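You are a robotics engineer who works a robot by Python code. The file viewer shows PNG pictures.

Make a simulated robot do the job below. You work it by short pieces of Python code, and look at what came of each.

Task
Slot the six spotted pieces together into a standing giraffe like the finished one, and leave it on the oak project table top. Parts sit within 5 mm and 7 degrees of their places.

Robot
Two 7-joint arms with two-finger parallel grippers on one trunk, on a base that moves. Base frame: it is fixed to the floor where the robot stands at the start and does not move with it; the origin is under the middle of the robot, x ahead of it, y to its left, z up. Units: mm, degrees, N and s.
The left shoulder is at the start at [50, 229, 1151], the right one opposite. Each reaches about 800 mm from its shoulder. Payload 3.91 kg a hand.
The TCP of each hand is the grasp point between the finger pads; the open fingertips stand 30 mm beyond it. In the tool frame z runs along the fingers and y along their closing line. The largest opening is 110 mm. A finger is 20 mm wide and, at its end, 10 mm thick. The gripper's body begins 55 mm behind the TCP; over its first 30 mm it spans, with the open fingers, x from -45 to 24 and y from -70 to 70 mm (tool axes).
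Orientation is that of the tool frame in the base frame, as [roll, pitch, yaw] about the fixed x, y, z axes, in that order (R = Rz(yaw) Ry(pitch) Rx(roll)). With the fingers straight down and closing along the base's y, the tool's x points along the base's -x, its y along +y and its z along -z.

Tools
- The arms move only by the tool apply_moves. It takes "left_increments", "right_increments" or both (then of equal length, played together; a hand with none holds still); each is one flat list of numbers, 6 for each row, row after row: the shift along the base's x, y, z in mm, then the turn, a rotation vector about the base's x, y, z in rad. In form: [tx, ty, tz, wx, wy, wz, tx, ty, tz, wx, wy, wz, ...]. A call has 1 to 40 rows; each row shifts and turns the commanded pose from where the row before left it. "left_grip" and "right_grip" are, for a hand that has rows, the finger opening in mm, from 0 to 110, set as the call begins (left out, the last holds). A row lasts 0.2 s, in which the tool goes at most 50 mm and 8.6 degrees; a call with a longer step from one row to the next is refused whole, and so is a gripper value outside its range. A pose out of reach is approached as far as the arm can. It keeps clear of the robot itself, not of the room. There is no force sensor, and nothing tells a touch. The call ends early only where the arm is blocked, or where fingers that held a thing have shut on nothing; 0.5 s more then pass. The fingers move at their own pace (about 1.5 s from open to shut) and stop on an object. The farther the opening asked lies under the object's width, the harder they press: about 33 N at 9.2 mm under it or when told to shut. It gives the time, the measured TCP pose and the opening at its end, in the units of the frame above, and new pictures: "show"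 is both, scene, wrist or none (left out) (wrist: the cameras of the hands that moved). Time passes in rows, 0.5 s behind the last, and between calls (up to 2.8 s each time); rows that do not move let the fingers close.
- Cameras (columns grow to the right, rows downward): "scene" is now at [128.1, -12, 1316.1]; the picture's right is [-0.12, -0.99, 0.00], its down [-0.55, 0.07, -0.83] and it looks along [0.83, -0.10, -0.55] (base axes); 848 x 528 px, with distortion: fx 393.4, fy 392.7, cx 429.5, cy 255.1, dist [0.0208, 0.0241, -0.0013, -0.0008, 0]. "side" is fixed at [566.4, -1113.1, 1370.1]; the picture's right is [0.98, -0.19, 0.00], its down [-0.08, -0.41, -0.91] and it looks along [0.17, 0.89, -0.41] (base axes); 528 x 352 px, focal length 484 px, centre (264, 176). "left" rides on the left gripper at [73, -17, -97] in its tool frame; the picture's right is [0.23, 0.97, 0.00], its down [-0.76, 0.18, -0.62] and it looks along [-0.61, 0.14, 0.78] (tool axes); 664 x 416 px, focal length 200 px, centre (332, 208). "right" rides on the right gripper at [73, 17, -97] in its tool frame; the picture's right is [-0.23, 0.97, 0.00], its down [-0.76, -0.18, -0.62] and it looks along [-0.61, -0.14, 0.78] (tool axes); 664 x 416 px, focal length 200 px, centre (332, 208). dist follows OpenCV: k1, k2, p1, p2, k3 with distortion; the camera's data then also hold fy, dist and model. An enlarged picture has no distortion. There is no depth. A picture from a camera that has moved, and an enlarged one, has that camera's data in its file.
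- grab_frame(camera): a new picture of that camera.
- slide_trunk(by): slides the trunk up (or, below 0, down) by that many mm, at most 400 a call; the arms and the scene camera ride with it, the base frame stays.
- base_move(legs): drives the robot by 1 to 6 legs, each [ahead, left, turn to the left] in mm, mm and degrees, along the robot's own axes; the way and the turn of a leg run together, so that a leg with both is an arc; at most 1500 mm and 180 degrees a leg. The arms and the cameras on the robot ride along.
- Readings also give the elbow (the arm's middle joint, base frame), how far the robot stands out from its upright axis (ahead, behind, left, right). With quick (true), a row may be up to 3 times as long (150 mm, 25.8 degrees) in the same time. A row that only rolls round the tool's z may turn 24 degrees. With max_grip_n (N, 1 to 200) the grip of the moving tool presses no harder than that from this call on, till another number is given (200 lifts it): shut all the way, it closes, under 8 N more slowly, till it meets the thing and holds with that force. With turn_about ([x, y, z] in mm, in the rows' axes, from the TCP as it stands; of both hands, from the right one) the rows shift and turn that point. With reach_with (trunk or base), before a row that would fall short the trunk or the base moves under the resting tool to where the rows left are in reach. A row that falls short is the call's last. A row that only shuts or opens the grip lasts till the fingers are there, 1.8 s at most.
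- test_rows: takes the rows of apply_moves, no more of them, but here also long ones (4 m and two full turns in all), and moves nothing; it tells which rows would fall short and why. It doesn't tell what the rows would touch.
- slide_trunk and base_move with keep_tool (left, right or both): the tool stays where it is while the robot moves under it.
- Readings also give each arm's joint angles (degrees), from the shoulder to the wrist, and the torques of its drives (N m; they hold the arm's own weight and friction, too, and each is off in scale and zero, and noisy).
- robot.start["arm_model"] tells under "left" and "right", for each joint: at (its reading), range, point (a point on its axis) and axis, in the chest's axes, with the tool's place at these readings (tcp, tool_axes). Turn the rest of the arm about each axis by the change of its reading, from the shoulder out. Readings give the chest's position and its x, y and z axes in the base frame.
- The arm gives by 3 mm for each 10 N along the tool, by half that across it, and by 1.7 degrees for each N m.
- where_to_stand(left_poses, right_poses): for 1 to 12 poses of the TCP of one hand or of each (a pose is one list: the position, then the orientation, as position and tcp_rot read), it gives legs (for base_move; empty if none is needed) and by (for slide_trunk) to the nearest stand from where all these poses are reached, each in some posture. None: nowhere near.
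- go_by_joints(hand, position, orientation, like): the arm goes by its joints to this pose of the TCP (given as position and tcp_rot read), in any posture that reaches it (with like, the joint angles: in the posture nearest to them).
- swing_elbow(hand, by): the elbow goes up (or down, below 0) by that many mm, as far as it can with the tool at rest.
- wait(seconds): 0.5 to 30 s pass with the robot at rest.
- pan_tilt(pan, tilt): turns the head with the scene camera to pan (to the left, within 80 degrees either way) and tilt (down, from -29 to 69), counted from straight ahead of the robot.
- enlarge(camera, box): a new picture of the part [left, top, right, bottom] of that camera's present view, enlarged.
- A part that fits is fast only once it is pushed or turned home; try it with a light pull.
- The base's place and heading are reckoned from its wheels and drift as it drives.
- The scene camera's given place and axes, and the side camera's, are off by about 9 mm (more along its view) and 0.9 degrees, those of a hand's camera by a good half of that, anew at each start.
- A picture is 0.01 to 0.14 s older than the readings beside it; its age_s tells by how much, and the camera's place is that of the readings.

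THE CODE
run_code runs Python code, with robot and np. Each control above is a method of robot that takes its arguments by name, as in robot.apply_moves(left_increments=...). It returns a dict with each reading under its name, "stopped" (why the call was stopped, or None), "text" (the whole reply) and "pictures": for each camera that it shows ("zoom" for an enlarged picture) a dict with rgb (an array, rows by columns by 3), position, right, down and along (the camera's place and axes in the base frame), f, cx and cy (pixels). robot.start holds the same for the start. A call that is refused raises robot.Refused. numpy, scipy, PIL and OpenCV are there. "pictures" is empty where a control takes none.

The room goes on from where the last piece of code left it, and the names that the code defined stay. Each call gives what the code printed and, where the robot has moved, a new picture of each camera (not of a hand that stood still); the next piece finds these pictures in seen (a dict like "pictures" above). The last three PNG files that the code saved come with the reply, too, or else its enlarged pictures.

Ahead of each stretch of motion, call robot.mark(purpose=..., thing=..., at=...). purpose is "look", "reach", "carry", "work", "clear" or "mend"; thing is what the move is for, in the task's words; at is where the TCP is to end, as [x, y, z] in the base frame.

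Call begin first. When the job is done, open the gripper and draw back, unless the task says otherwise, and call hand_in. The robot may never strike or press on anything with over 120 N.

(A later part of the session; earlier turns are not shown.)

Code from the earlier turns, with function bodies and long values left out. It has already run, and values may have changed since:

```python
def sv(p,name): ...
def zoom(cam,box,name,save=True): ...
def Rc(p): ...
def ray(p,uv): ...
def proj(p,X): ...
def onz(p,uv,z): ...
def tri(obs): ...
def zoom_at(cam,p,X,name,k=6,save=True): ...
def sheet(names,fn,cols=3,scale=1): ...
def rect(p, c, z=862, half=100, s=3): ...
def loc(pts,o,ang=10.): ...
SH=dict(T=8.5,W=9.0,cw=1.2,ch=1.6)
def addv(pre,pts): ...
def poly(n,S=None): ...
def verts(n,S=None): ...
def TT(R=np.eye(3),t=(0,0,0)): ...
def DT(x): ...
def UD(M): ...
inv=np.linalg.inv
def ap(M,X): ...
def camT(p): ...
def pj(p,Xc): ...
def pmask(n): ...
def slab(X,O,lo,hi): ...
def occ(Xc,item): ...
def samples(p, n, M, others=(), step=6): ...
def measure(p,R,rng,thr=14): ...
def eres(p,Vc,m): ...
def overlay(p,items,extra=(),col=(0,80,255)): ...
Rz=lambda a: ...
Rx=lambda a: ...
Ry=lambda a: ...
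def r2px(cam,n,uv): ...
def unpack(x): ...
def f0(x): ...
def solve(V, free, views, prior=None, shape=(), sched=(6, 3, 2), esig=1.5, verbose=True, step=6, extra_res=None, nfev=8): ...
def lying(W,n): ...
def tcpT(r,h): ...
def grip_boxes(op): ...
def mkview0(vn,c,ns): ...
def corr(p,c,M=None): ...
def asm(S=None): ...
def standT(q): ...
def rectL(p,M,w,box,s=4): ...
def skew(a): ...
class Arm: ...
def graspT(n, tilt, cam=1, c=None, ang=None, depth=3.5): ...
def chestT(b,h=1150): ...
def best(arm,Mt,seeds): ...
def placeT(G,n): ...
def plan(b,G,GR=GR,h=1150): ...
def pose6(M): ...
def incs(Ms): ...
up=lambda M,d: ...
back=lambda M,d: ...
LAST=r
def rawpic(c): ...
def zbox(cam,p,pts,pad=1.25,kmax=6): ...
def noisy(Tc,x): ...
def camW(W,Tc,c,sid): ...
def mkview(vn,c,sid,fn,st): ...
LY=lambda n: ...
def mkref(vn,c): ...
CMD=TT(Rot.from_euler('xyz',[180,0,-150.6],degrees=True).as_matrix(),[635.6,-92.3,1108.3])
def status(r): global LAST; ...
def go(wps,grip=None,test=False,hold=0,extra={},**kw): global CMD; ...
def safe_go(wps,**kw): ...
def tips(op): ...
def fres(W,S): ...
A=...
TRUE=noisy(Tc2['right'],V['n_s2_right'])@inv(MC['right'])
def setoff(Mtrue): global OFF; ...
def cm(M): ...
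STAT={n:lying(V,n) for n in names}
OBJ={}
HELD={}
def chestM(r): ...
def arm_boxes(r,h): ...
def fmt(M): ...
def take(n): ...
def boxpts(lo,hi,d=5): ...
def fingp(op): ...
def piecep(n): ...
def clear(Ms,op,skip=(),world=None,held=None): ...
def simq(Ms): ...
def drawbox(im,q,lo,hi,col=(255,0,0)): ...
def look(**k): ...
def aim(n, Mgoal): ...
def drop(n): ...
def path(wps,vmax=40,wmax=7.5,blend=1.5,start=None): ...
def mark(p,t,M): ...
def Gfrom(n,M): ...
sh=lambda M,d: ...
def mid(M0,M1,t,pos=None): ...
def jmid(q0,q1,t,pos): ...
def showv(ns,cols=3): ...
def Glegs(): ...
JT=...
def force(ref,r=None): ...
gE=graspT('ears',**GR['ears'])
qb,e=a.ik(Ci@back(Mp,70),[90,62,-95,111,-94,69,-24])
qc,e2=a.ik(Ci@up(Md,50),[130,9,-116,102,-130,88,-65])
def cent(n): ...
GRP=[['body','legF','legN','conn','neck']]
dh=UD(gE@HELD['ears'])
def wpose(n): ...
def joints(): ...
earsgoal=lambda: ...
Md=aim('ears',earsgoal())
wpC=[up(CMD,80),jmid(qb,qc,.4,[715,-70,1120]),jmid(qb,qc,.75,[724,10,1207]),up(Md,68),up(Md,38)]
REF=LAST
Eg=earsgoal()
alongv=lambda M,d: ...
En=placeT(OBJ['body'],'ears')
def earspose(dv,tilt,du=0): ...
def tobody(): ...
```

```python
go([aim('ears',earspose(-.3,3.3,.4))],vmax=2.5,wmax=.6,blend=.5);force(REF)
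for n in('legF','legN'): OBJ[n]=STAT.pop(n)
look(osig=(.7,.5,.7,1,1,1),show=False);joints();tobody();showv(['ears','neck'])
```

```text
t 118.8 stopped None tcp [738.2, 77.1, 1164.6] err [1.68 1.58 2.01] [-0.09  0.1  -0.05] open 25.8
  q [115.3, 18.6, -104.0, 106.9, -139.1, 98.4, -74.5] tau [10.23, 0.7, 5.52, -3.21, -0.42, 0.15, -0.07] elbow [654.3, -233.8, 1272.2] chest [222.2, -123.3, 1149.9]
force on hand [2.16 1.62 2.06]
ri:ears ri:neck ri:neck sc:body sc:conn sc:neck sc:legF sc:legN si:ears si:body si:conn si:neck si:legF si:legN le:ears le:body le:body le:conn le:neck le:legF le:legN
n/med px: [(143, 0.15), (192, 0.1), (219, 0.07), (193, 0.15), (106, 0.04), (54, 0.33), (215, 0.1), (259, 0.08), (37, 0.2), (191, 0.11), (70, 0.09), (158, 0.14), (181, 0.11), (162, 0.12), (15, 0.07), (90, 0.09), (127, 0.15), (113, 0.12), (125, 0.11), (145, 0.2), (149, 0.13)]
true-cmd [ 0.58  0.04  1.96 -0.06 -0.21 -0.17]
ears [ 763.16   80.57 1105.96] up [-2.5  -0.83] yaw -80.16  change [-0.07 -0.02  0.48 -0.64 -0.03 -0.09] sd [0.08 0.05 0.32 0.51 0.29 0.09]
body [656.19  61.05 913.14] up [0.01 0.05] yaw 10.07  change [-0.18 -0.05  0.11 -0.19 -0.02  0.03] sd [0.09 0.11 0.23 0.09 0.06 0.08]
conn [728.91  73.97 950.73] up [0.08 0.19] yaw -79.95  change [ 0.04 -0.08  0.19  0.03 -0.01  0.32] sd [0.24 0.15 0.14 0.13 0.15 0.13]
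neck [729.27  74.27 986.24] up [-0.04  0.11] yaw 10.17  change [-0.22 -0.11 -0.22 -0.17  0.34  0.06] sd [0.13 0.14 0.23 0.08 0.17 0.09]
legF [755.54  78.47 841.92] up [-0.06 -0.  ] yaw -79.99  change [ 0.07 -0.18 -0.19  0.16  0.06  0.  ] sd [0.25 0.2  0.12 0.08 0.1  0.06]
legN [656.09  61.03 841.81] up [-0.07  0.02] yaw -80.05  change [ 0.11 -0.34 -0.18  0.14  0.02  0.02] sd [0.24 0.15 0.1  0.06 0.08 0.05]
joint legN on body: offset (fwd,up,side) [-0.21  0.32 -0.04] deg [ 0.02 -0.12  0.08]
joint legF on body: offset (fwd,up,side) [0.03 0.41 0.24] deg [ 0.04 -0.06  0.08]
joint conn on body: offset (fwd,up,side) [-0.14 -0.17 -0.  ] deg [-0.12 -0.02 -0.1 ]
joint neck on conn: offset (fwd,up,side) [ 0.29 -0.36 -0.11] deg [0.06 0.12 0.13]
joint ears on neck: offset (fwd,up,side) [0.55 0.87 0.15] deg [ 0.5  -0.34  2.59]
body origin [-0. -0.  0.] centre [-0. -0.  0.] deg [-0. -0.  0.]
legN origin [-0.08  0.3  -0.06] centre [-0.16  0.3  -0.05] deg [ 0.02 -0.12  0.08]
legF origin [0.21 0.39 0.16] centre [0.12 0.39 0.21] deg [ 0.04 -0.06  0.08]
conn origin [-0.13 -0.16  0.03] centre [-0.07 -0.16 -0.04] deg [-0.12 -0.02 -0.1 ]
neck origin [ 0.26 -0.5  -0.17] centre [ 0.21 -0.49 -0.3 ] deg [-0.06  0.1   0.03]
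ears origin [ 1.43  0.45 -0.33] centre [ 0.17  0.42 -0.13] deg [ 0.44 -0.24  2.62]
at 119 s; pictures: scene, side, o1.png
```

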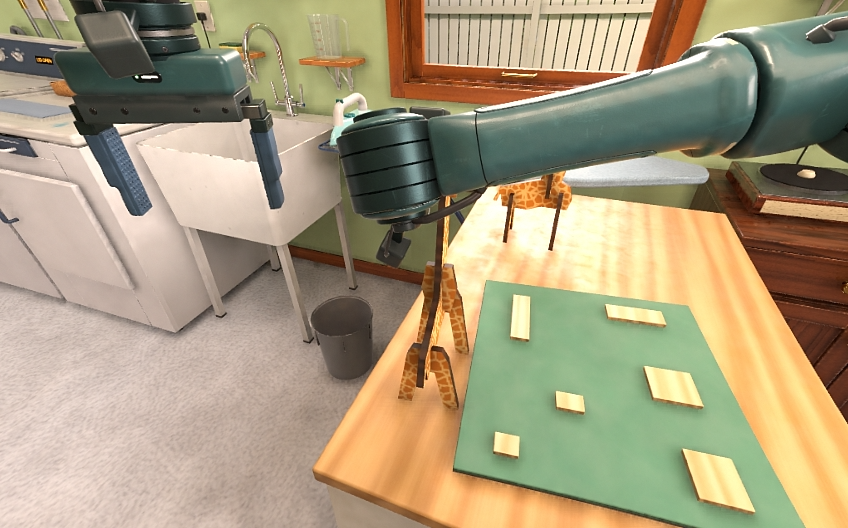

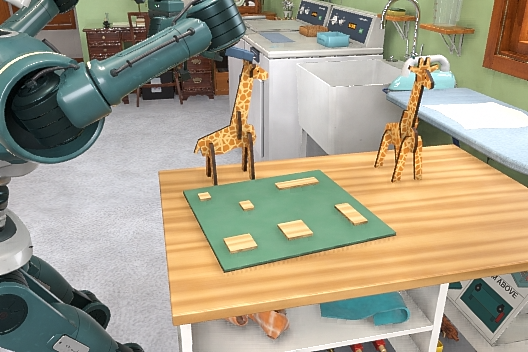

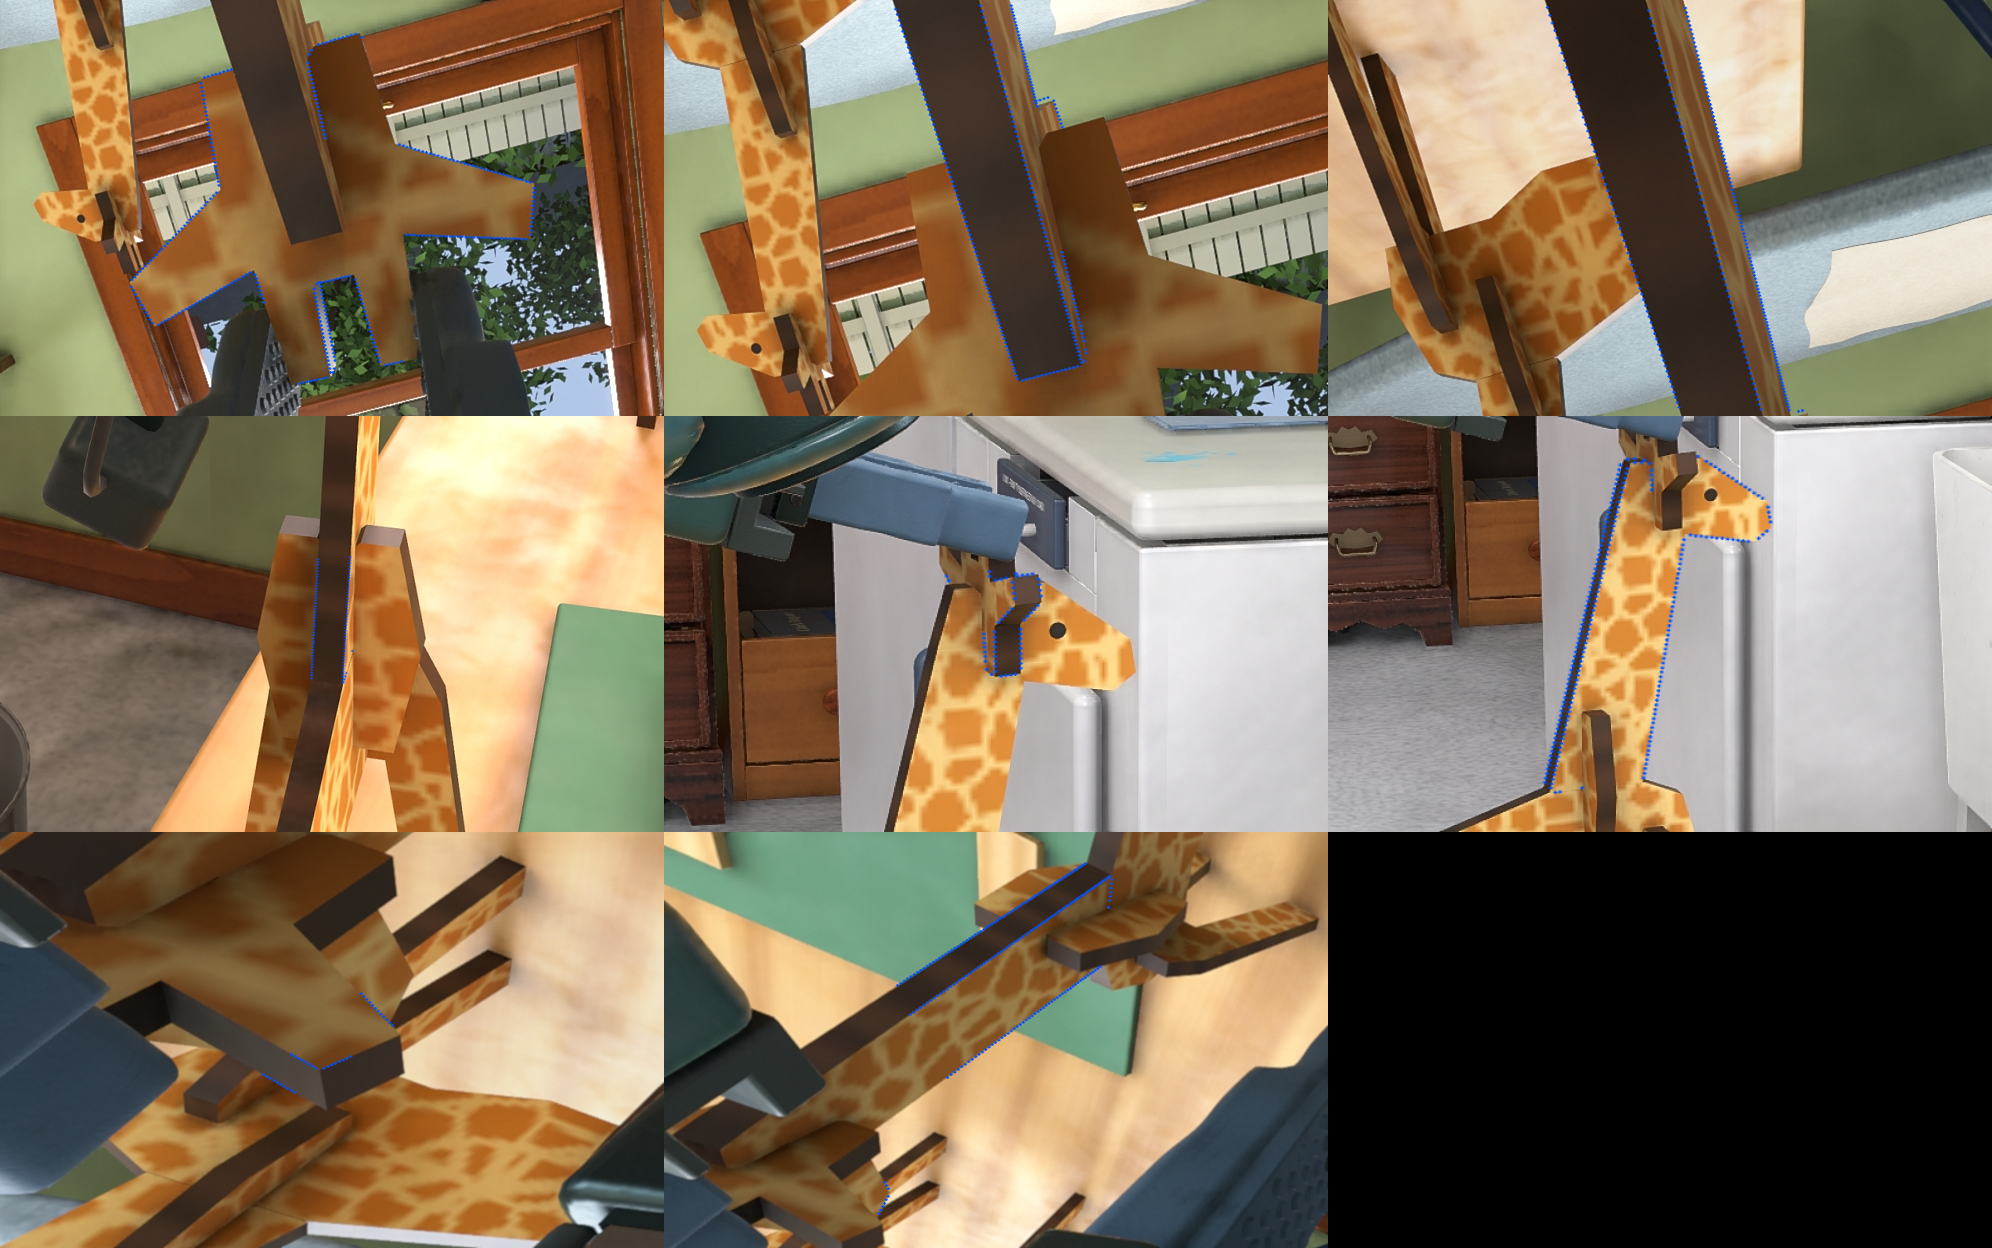

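```python
mark('clear','ears piece of the giraffe',back(CMD,50))
r=robot.apply_moves(right_increments=[0]*6,right_grip=42);status(r);drop('ears')
Pv=OBJ['body']@TT(np.eye(3),[97,73.3,0]);Lean=lambda d:Pv@TT(Rz(-d))@inv(Pv)
OBJ['neck']=Lean(1.5)@OBJ['neck'];OBJ['ears']=earsgoal()
look(osig=(2,1,2,1.5,1,1.5),show=False,groups=[['neck','ears']]);look(osig=(1,1,1,1.5,1,1.5),show=False,rng0=3);joints();tobody();showv(['ears','neck'])
```

```text
t 119.6 stopped None tcp [738.3, 77.5, 1164.7] err [1.78 1.98 2.11] [-0.13  0.2  -0.25] open 41.9
  q [115.3, 18.6, -104.1, 107.0, -139.1, 98.4, -74.3] tau [12.18, 1.03, 6.24, -4.09, -0.79, 0.26, -0.07] elbow [655.5, -235.9, 1269.8] chest [222.4, -123.3, 1149.9]
ri:neck ri:neck ri:ears sc:body sc:conn sc:neck sc:legF sc:legN si:body si:conn si:neck si:legF si:legN si:ears le:body le:body le:conn le:neck le:legF le:legN
n/med px: [(196, 0.14), (224, 0.06), (126, 0.17), (193, 0.15), (100, 0.05), (55, 0.29), (220, 0.09), (260, 0.08), (194, 0.12), (70, 0.11), (167, 0.13), (182, 0.1), (166, 0.11), (33, 0.11), (87, 0.08), (132, 0.16), (110, 0.11), (119, 0.12), (150, 0.2), (155, 0.1)]
true-cmd [ 0.67  0.09  0.71 -0.08 -0.07 -0.14]
body [656.31  61.11 913.15] up [ 0.03 -0.03] yaw 10.08  change [ 0.14  0.01 -0.04  0.08  0.01 -0.01] sd [0.11 0.14 0.34 0.09 0.06 0.08]
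conn [728.75  73.96 950.94] up [1.05 0.24] yaw -79.97  change [-0.02  0.2   0.16 -0.96 -0.03 -0.11] sd [0.35 0.19 0.16 0.14 0.16 0.14]
neck [729.36  74.22 987.11] up [2.1  0.39] yaw 10.09  change [ 0.08  0.27  0.07  0.1  -0.09 -0.65] sd [0.16 0.16 0.33 0.1  0.16 0.07]
legF [755.55  78.49 841.92] up [0.03 0.01] yaw -80.00  change [-0.01  0.   -0.01 -0.09 -0.01 -0.01] sd [0.36 0.23 0.15 0.08 0.1  0.06]
legN [656.07  61.04 841.78] up [0.03 0.03] yaw -80.05  change [-0.01 -0.02  0.01 -0.1  -0.01 -0.01] sd [0.35 0.18 0.12 0.05 0.08 0.06]
ears [ 766.45   80.85 1104.57] up [2.1  0.39] yaw -79.91  change [ 0.08  0.27  0.07  0.1  -0.09 -0.65] sd [0.16 0.16 0.33 0.1  0.16 0.07]
ri:neck ri:neck ri:ears sc:body sc:conn sc:neck sc:legF sc:legN si:body si:conn si:neck si:legF si:legN si:ears le:body le:body le:conn le:neck le:legF le:legN
n/med px: [(207, 0.13), (217, 0.07), (114, 0.19), (193, 0.16), (99, 0.05), (56, 0.31), (219, 0.08), (259, 0.08), (195, 0.1), (69, 0.12), (167, 0.12), (183, 0.1), (166, 0.11), (34, 0.13), (88, 0.09), (145, 0.15), (122, 0.08), (106, 0.14), (150, 0.2), (152, 0.12)]
true-cmd [ 0.7   0.14  0.71 -0.1  -0.05 -0.18]
body [656.32  61.1  913.14] up [ 0.01 -0.03] yaw 10.07  change [ 0.   -0.01  0.01 -0.   -0.01  0.02] sd [0.1  0.12 0.27 0.09 0.06 0.08]
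conn [728.73  73.95 950.96] up [1.05 0.24] yaw -80.00  change [ 0.01  0.02  0.02 -0.01 -0.02 -0.  ] sd [0.28 0.18 0.15 0.14 0.14 0.13]
neck [729.37  74.19 987.05] up [2.06 0.42] yaw 10.04  change [ 0.01 -0.05  0.03 -0.04 -0.04  0.04] sd [0.15 0.16 0.27 0.1  0.17 0.09]
legF [755.54  78.48 841.91] up [0.03 0.01] yaw -79.99  change [ 0.01 -0.01  0.01  0.    0.   -0.  ] sd [0.29 0.22 0.13 0.08 0.1  0.06]
legN [656.07  61.04 841.78] up [0.03 0.03] yaw -80.05  change [ 0.  0.  0. -0.  0. -0.] sd [0.29 0.16 0.11 0.05 0.08 0.06]
ears [ 766.57   80.91 1104.6 ] up [2.02 0.32] yaw -79.92  change [-0.04  0.04 -0.12  0.09 -0.01 -0.05] sd [0.31 0.17 0.27 0.51 0.5  0.2 ]
joint legN on body: offset (fwd,up,side) [-0.19  0.3  -0.02] deg [-0.05 -0.12 -0.03]
joint legF on body: offset (fwd,up,side) [0.06 0.39 0.23] deg [-0.03 -0.07 -0.02]
joint conn on body: offset (fwd,up,side) [-0.15  0.04 -0.03] deg [-0.08 -0.07 -1.07]
joint neck on conn: offset (fwd,up,side) [ 0.36  0.22 -0.09] deg [ 0.    0.04 -1.02]
joint ears on neck: offset (fwd,up,side) [0.16 0.02 0.01] deg [0.09 0.04 0.06]
body origin [ 0. -0.  0.] centre [-0. -0. -0.] deg [-0. -0. -0.]
legN origin [-0.25  0.28  0.06] centre [-0.21  0.28  0.01] deg [-0.05 -0.12 -0.03]
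legF origin [0.06 0.37 0.29] centre [0.08 0.37 0.25] deg [-0.03 -0.07 -0.02]
conn origin [-0.45  0.06 -0.  ] centre [ 0.24  0.05 -0.06] deg [-0.08 -0.07 -1.07]
neck origin [ 0.23  0.29 -0.15] centre [ 3.1  -0.64 -0.25] deg [-0.08 -0.03 -2.09]
ears origin [ 4.74 -0.94 -0.31] centre [ 5.71 -0.95 -0.31] deg [ 0.01  0.01 -2.04]
at 120 s; pictures: scene, right, side, o1.png
```

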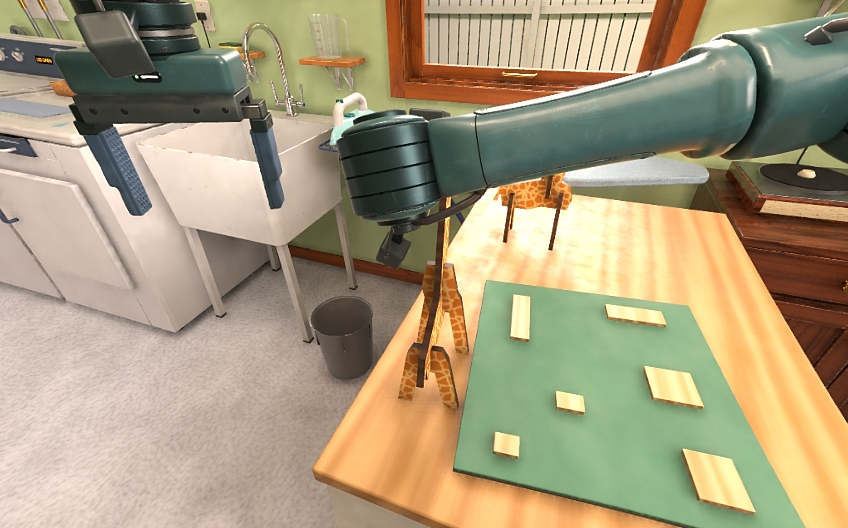

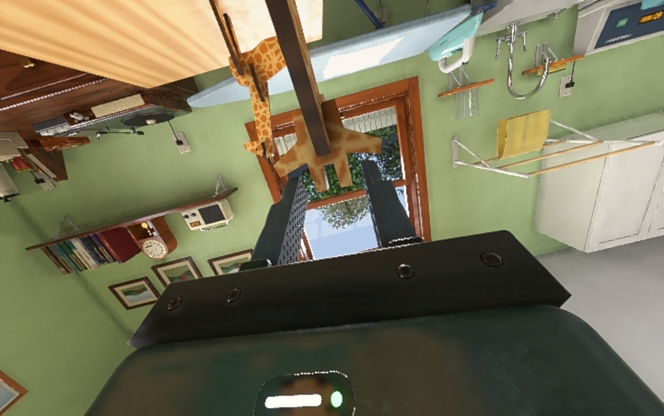

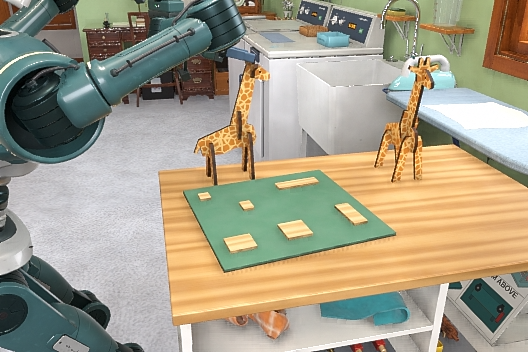

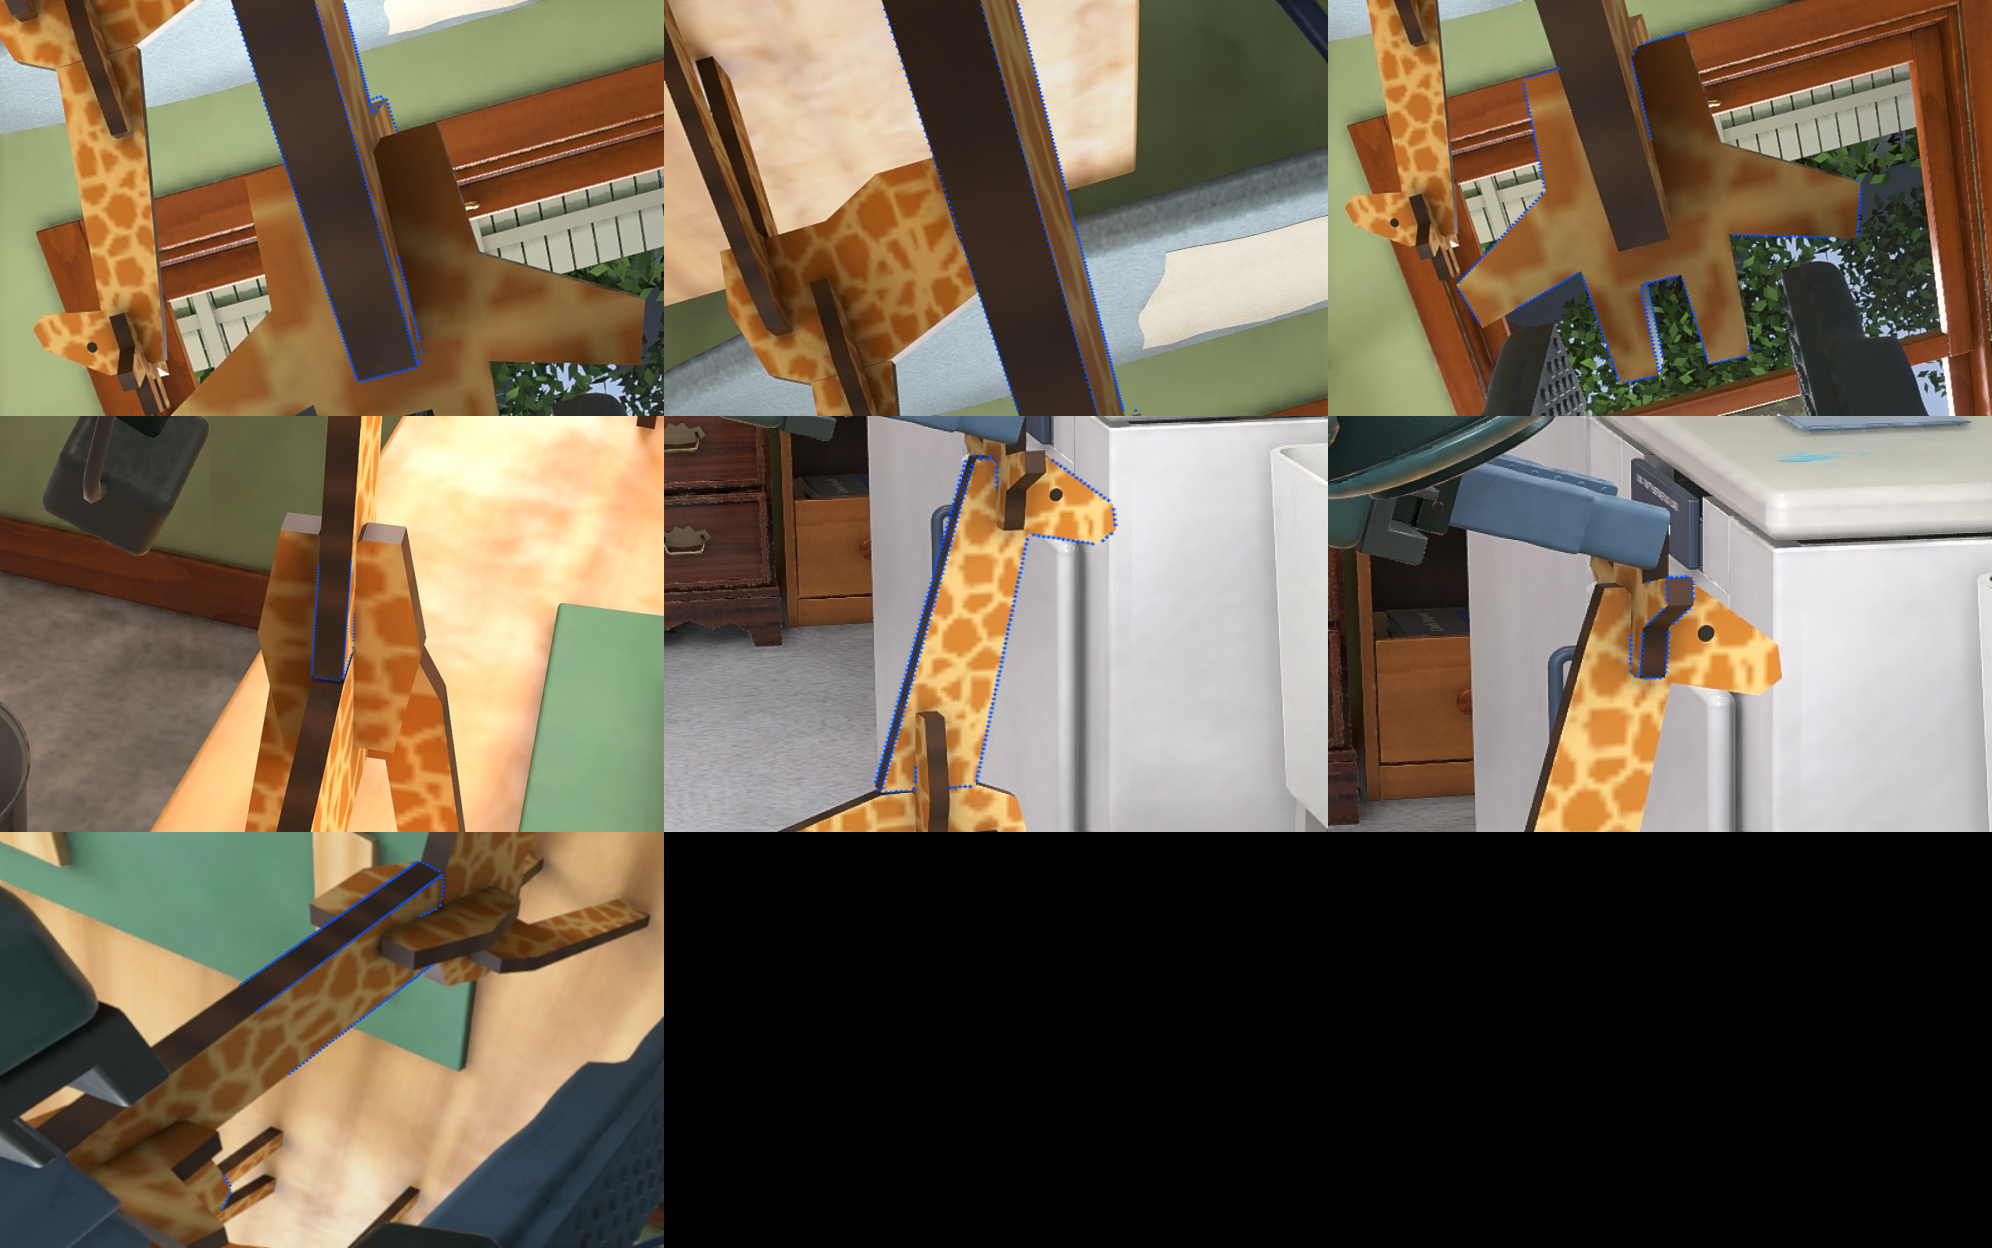

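```python
Mg=cm(OBJ['ears']@gE);mark('mend','leaning neck and ears of the giraffe',Mg)
go([Mg],vmax=4,wmax=2,blend=.5)
look(osig=(.3,.3,.3,.2,.2,.2),show=False,groups=[['body','legF','legN','conn','neck','ears']]);print(UD(inv(OBJ['ears']@gE)@TRUE));showv(['ears'])
```

```text
t 120.7 stopped None tcp [745.3, 79.1, 1166.9] err [0.54 2.12 1.62] [-0.28 -0.12 -0.13] open 41.9
  q [115.4, 19.6, -101.9, 104.1, -134.0, 95.8, -78.8] tau [12.21, 0.58, 6.76, -4.06, -0.62, 0.07, -0.13] elbow [657.6, -238.6, 1272.6] chest [222.3, -123.3, 1149.9]
ri:neck ri:neck ri:ears sc:body sc:conn sc:neck sc:legF sc:legN si:body si:conn si:neck si:legF si:legN si:ears le:body le:body le:conn le:neck le:legF le:legN
n/med px: [(134, 0.19), (197, 0.07), (168, 0.17), (194, 0.16), (128, 0.05), (149, 0.21), (218, 0.07), (262, 0.08), (195, 0.1), (69, 0.11), (166, 0.11), (183, 0.1), (166, 0.12), (38, 0.11), (86, 0.07), (139, 0.16), (119, 0.09), (131, 0.17), (148, 0.21), (158, 0.11)]
true-cmd [ 0.29 -0.83  0.99 -0.21 -0.34 -0.2 ]
body [656.32  61.13 913.13] up [ 0.01 -0.02] yaw 10.08  change [ 0.01 -0.01 -0.02 -0.    0.   -0.  ] sd [0.07 0.09 0.21 0.03 0.03 0.02]
conn [728.73  73.98 950.95] up [1.05 0.25] yaw -79.99  change [ 0.01 -0.01 -0.02 -0.    0.   -0.  ] sd [0.07 0.09 0.21 0.03 0.03 0.02]
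neck [729.38  74.23 987.04] up [2.06 0.43] yaw 10.04  change [ 0.01 -0.01 -0.02 -0.    0.   -0.  ] sd [0.07 0.09 0.21 0.03 0.03 0.02]
legF [755.54  78.5  841.9 ] up [0.03 0.01] yaw -79.99  change [ 0.01 -0.01 -0.02 -0.    0.   -0.  ] sd [0.07 0.09 0.21 0.03 0.03 0.02]
legN [656.07  61.05 841.78] up [0.04 0.04] yaw -80.05  change [ 0.01 -0.01 -0.02 -0.    0.   -0.  ] sd [0.07 0.09 0.21 0.03 0.03 0.02]
ears [ 766.57   80.95 1104.59] up [2.02 0.33] yaw -79.92  change [ 0.01 -0.01 -0.02 -0.    0.   -0.  ] sd [0.07 0.09 0.21 0.03 0.03 0.02]
[-0.05 -0.93 -0.66  0.08 -0.27 -0.14]
at 121 s; pictures: scene, right, side, o1.png
```

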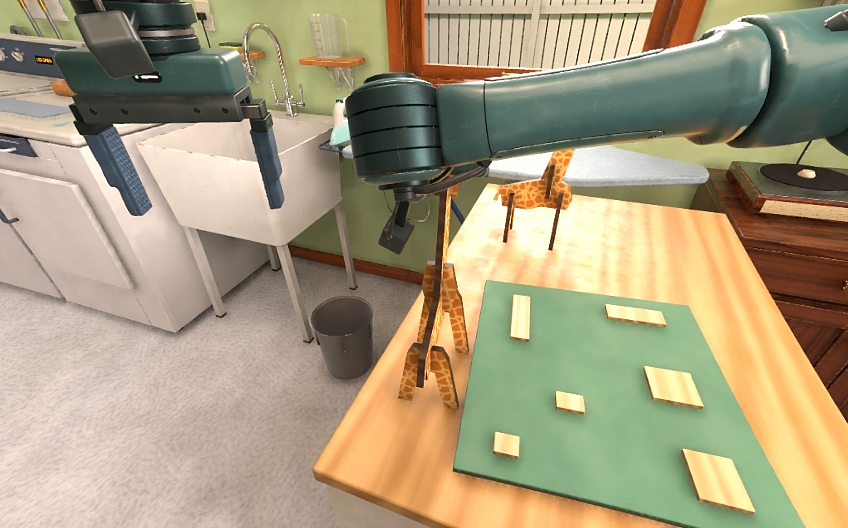

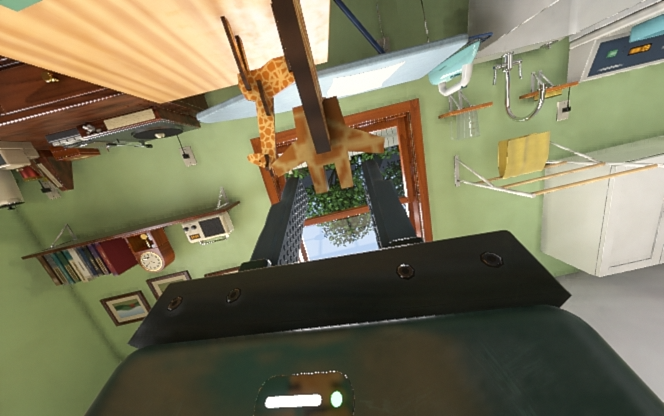

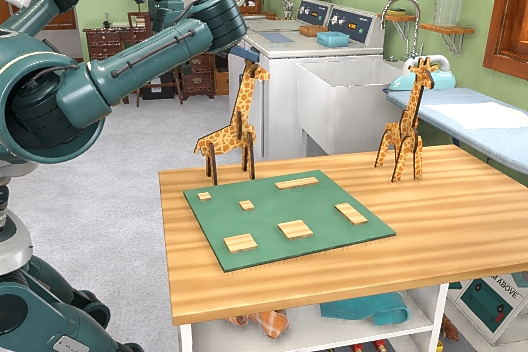

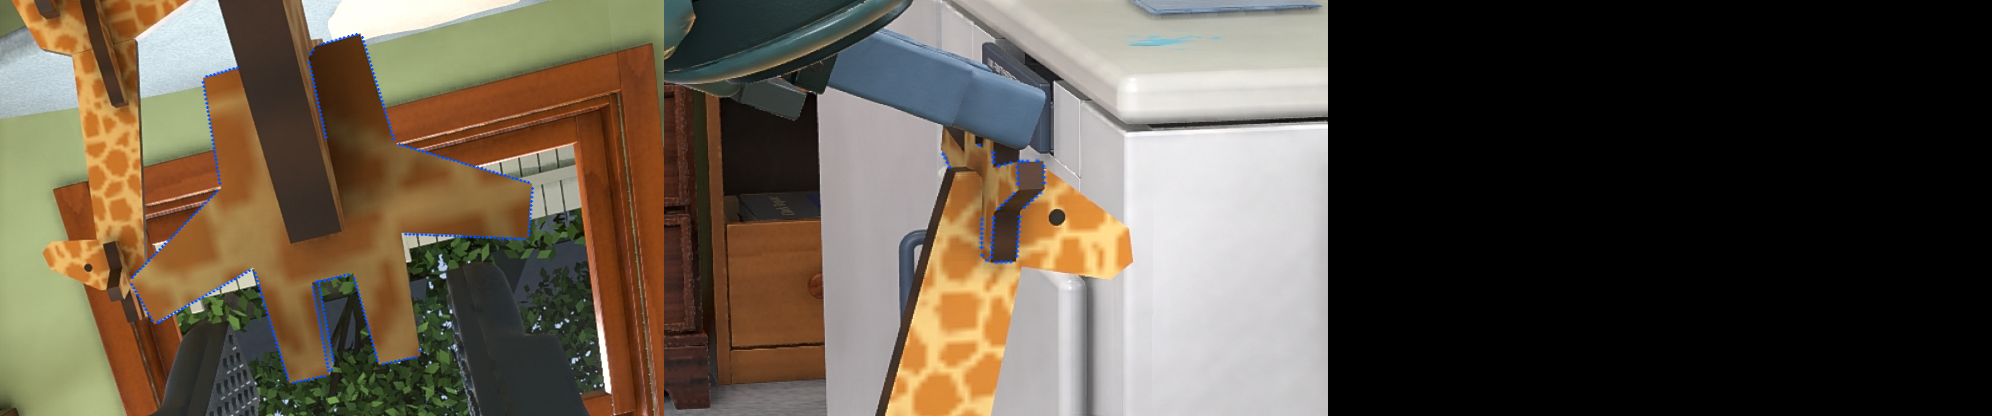

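```python
r=robot.apply_moves(right_increments=[0]*6,right_grip=0,max_grip_n=32);status(r);REF=LAST
take('ears');HELD['ears']=TT(np.eye(3),[0,-.9,0])@HELD['ears']
assert 24<LAST['right_opening']<28
go([aim('ears',earspose(-.8,1.3,5.5)),aim('ears',earspose(.4,1.4,5.2)),aim('ears',earspose(.5,2.5,3.0))],vmax=1.2,wmax=1,blend=.5);force(REF)
OBJ['neck']=Lean(-1)@OBJ['neck']
look(osig=(1.5,1,1.5,1,1,1),show=False);joints();tobody();showv(['ears','neck'])
```

```text
t 121.4 stopped None tcp [745.8, 79.6, 1167.3] err [1.04 2.62 2.02] [-0.3  -0.03 -0.13] open 25.5
  q [115.4, 19.5, -101.9, 104.1, -134.0, 95.8, -78.8] tau [12.24, 0.6, 6.65, -4.33, -0.79, 0.18, -0.11] elbow [657.0, -235.0, 1274.6] chest [222.4, -123.2, 1149.9]
t 123.3 stopped None tcp [739.9, 79.0, 1167.4] err [0.78 2.41 2.6 ] [-0.15  0.24  0.06] open 25.5
  q [115.6, 18.9, -103.7, 106.4, -138.0, 97.4, -75.9] tau [11.96, 0.84, 6.11, -3.74, -0.9, 0.27, -0.08] elbow [654.7, -236.0, 1274.8] chest [222.3, -123.3, 1149.9]
force on hand [0.45 0.75 0.5 ]
ri:ears ri:neck ri:neck sc:body sc:conn sc:neck sc:legF sc:legN si:ears si:body si:conn si:neck si:legF si:legN le:body le:body le:conn le:neck le:legF le:legN
n/med px: [(141, 0.17), (141, 0.14), (208, 0.07), (189, 0.17), (115, 0.06), (78, 0.3), (218, 0.09), (263, 0.07), (40, 0.15), (187, 0.1), (70, 0.12), (166, 0.13), (182, 0.09), (167, 0.12), (84, 0.09), (133, 0.15), (89, 0.11), (116, 0.18), (145, 0.2), (148, 0.12)]
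true-cmd [-0.15 -0.74  0.69 -0.18 -0.25 -0.07]
scene [-0.51 -0.16 -0.36 -0.03  0.04  0.01]
ears [ 765.6    80.84 1105.68] up [-2.27 -0.65] yaw -79.78  change [-0.09 -0.03 -0.34 -0.06  0.01 -0.16] sd [0.08 0.05 0.33 0.55 0.34 0.09]
body [658.26  61.32 913.32] up [0.03 0.01] yaw 10.12  change [ 1.95  0.18  0.15 -0.03  0.04 -0.02] sd [0.11 0.13 0.32 0.09 0.06 0.08]
conn [730.91  74.28 951.  ] up [0.69 0.18] yaw -79.86  change [ 0.09  0.09 -2.19  0.37  0.13 -0.  ] sd [0.33 0.17 0.17 0.14 0.2  0.13]
neck [731.64  74.49 986.51] up [0.07 0.12] yaw 10.22  change [ 2.28 -0.09  0.14 -0.05  0.18  1.01] sd [0.15 0.17 0.32 0.1  0.16 0.09]
legF [755.59  78.45 842.02] up [1.14 0.21] yaw -79.97  change [ 0.06  0.12 -0.03 -1.13  0.02 -0.  ] sd [0.34 0.23 0.15 0.08 0.11 0.06]
legN [656.46  61.08 841.87] up [1.12 0.23] yaw -79.94  change [ 0.04  0.09 -0.39 -1.1   0.1  -0.  ] sd [0.33 0.17 0.12 0.06 0.08 0.06]
joint legN on body: offset (fwd,up,side) [-0.05  0.19 -0.12] deg [-0.02 -0.06 -1.12]
joint legF on body: offset (fwd,up,side) [0.16 0.34 0.24] deg [ 0.01 -0.09 -1.13]
joint conn on body: offset (fwd,up,side) [-0.04 -0.06 -0.01] deg [-0.05  0.02 -0.68]
joint neck on conn: offset (fwd,up,side) [ 0.1  -0.35 -0.06] deg [-0.05  0.09  0.62]
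joint ears on neck: offset (fwd,up,side) [0.44 0.38 0.08] deg [ 0.34 -0.01  2.44]
body origin [0. 0. 0.] centre [-0. -0. -0.] deg [-0.  0.  0.]
legN origin [-1.78  0.19 -0.09] centre [-0.72  0.18 -0.11] deg [-0.02 -0.06 -1.12]
legF origin [-1.83  0.34  0.23] centre [-0.59  0.33  0.23] deg [ 0.01 -0.09 -1.13]
conn origin [-0.22 -0.04  0.01] centre [ 0.22 -0.05 -0.02] deg [-0.05  0.02 -0.68]
neck origin [ 0.52 -0.39 -0.06] centre [ 0.6  -0.42 -0.24] deg [-0.1   0.11 -0.06]
ears origin [ 1.73  0.02 -0.33] centre [ 0.59 -0.01 -0.22] deg [0.24 0.1  2.38]
at 123 s; pictures: scene, right, side, o1.png
```

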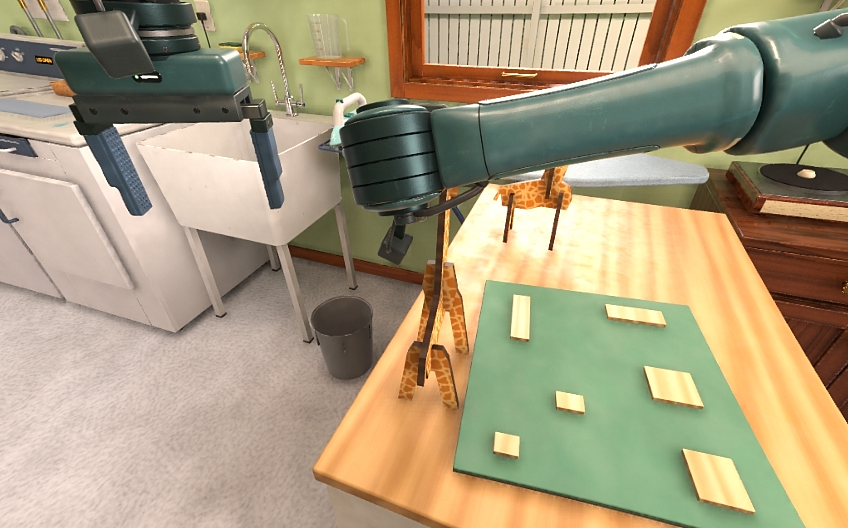

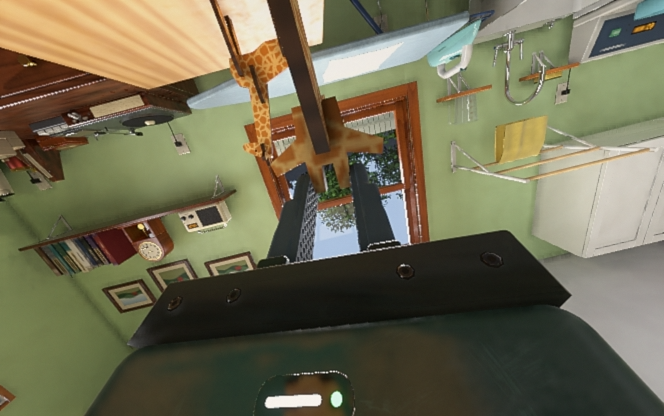

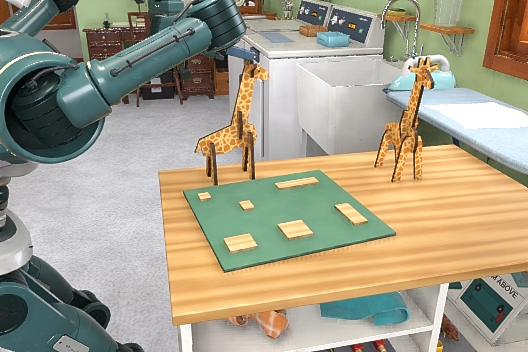

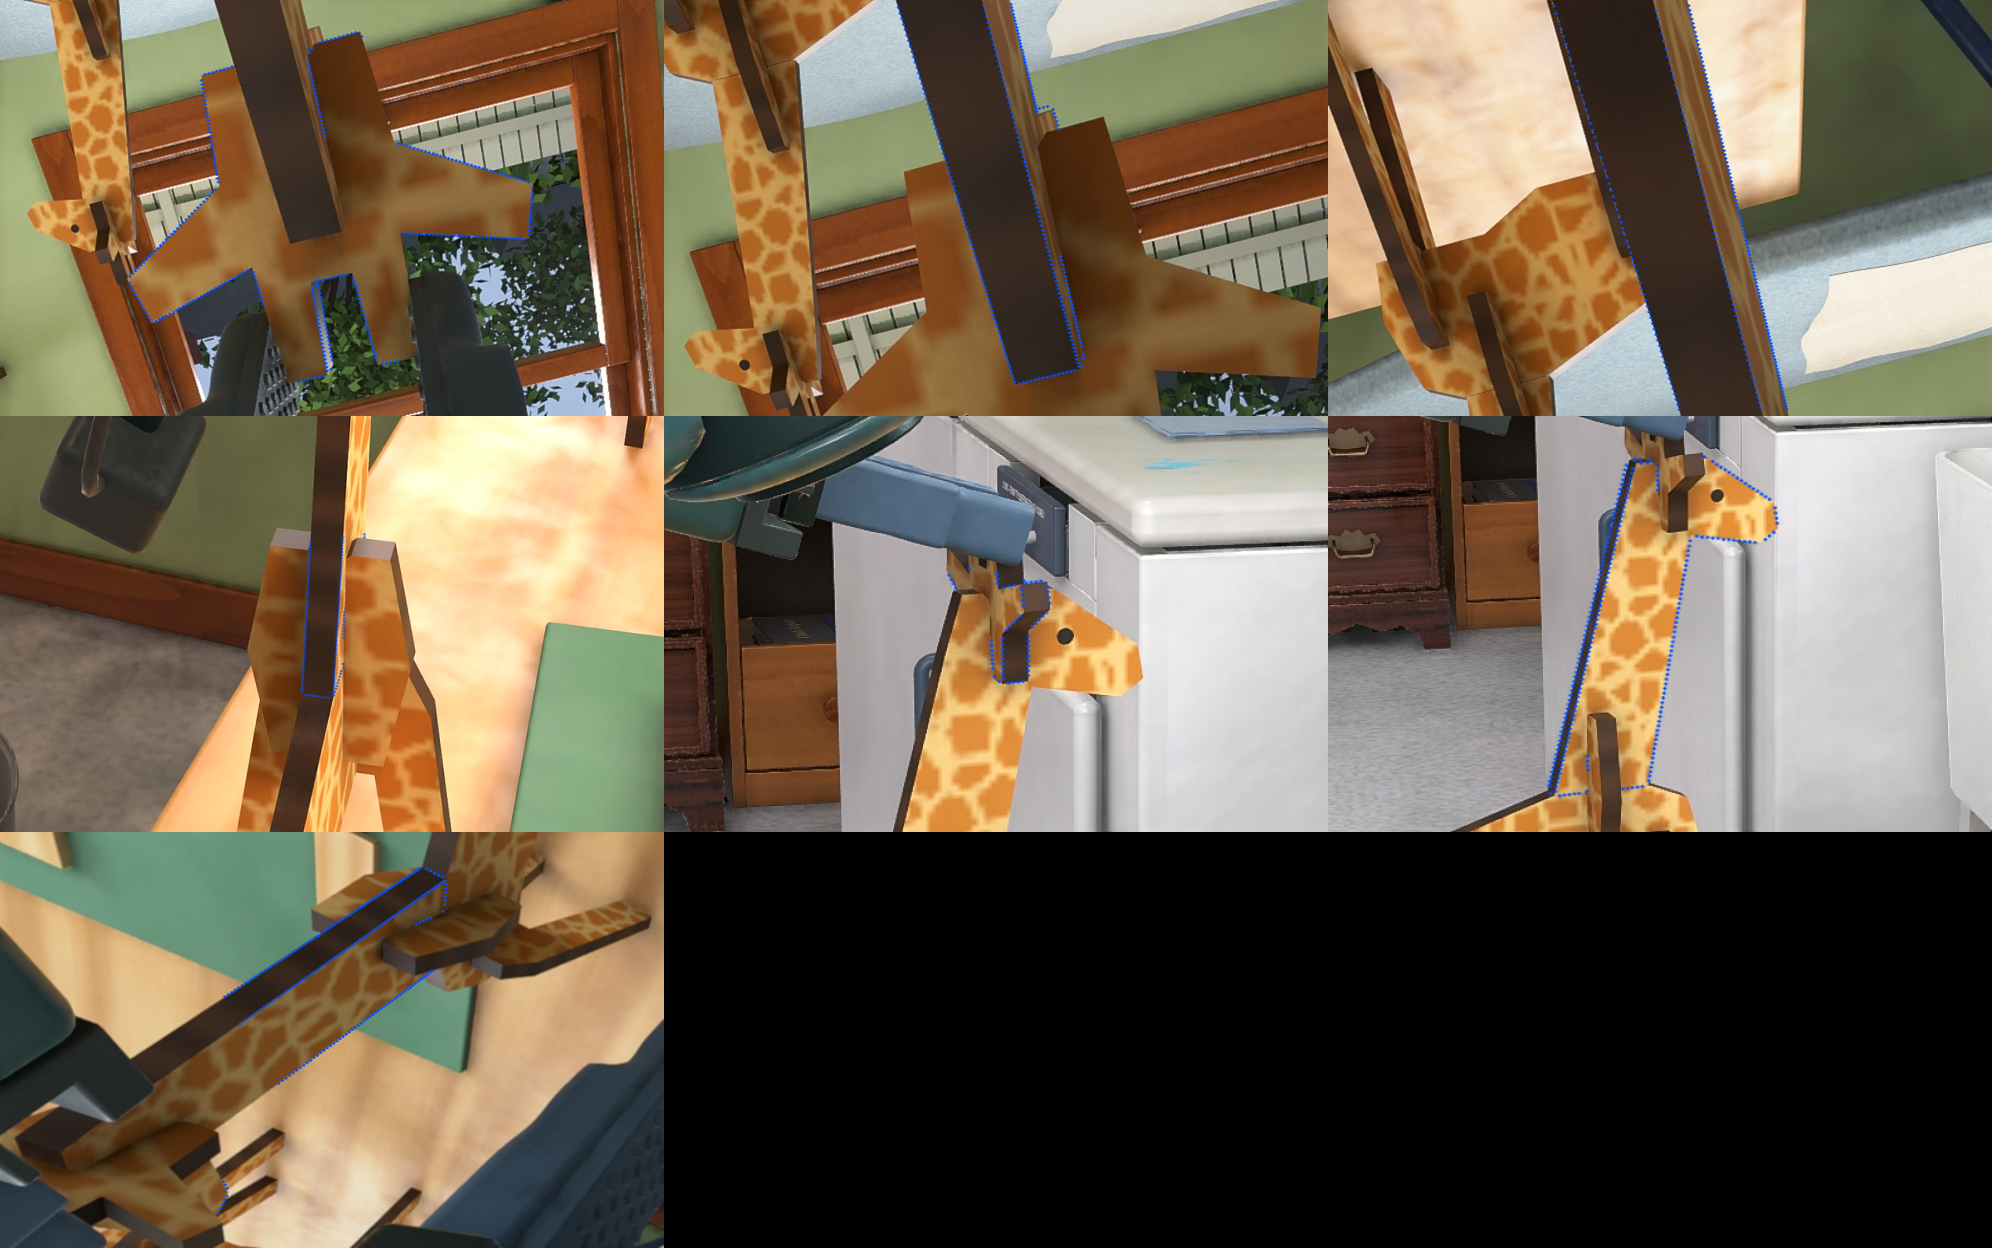

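```python
go([aim('ears',earspose(-.25,-.9,.9))],vmax=1.2,wmax=.6,blend=.8);force(REF)
for n in('body','conn'): OBJ[n]=sh(OBJ[n],[-1.9,-.3,-.15])
for n in('legF','legN'): OBJ[n]=OBJ['body']@placeT(np.eye(4),n)
Pv=OBJ['body']@TT(np.eye(3),[97,73.3,0]);OBJ['neck']=Lean(.9)@OBJ['body']@TT(np.eye(3),[.5,-.4,0])@A['neck']
look(osig=(1.5,1,1.5,1,1,1),show=False);joints();tobody();showv(['ears','neck'])
```

```text
t 125.0 stopped None tcp [742.9, 79.2, 1168.7] err [1.5  2.24 2.71] [-0.05 -0.13  0.08] open 25.5
  q [115.6, 19.2, -102.4, 104.9, -135.2, 96.4, -77.9] tau [12.17, 1.89, 6.47, -3.85, -0.72, 0.11, -0.12] elbow [654.6, -237.0, 1277.4] chest [222.4, -123.3, 1149.9]
force on hand [0.02 0.85 0.33]
ri:ears ri:neck ri:neck sc:body sc:conn sc:neck sc:legF sc:legN si:ears si:body si:conn si:neck si:legF si:legN le:body le:body le:conn le:neck le:legF le:legN
n/med px: [(96, 0.15), (142, 0.14), (200, 0.06), (194, 0.16), (126, 0.07), (121, 0.26), (219, 0.09), (257, 0.08), (41, 0.11), (192, 0.11), (69, 0.11), (162, 0.13), (183, 0.1), (167, 0.13), (85, 0.05), (103, 0.12), (113, 0.1), (146, 0.13), (151, 0.2), (155, 0.11)]
true-cmd [ 0.63  0.15  0.82 -0.06 -0.23  0.03]
ears [ 765.08   81.4  1105.64] up [0.74 0.02] yaw -79.72  change [-0.07  0.08  0.19  0.2   0.06 -0.  ] sd [0.15 0.07 0.37 0.58 0.41 0.12]
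body [656.53  61.04 913.15] up [0.01 0.03] yaw 10.12  change [ 0.16 -0.01  0.01 -0.02  0.01  0.02] sd [0.11 0.13 0.32 0.1  0.06 0.08]
conn [728.93  73.94 950.94] up [1.03 0.34] yaw -79.96  change [ 0.02  0.09  0.08 -0.37 -0.1   0.1 ] sd [0.33 0.17 0.16 0.13 0.15 0.12]
neck [729.82  74.24 986.68] up [1.09 0.49] yaw 10.27  change [ 0.11 -0.02 -0.1  -0.29  0.16 -0.23] sd [0.15 0.17 0.31 0.08 0.15 0.08]
legF [755.6   78.51 841.9 ] up [0.14 0.02] yaw -79.98  change [ 0.21  0.37 -0.12 -0.11 -0.1  -0.01] sd [0.34 0.23 0.14 0.08 0.1  0.06]
legN [656.47  61.13 841.76] up [-0.03  0.02] yaw -79.94  change [-0.1   0.23 -0.16  0.06 -0.06  0.01] sd [0.33 0.17 0.11 0.05 0.08 0.06]
joint legN on body: offset (fwd,up,side) [-0.09  0.26 -0.13] deg [ 0.01 -0.07  0.04]
joint legF on body: offset (fwd,up,side) [0.12 0.38 0.23] deg [ 0.03 -0.1  -0.12]
joint conn on body: offset (fwd,up,side) [-0.15  0.02  0.  ] deg [-0.12 -0.09 -1.06]
joint neck on conn: offset (fwd,up,side) [ 0.28 -0.12 -0.09] deg [-0.14  0.24 -0.08]
joint ears on neck: offset (fwd,up,side) [ 0.16  0.83 -0.05] deg [ 0.41 -0.    0.43]
body origin [0. 0. 0.] centre [ 0. -0. -0.] deg [-0. -0. -0.]
legN origin [-0.02  0.24 -0.14] centre [-0.06  0.24 -0.13] deg [ 0.01 -0.07  0.04]
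legF origin [-0.06  0.36  0.18] centre [0.08 0.36 0.21] deg [ 0.03 -0.1  -0.12]
conn origin [-0.45  0.04  0.04] centre [ 0.23  0.03 -0.04] deg [-0.12 -0.09 -1.06]
neck origin [ 0.47 -0.08 -0.08] centre [ 2.04 -0.58 -0.51] deg [-0.27  0.15 -1.15]
ears origin [ 3.13  0.11 -0.88] centre [ 3.47  0.1  -0.81] deg [ 0.14  0.15 -0.71]
at 125 s; pictures: scene, side, o1.png
```

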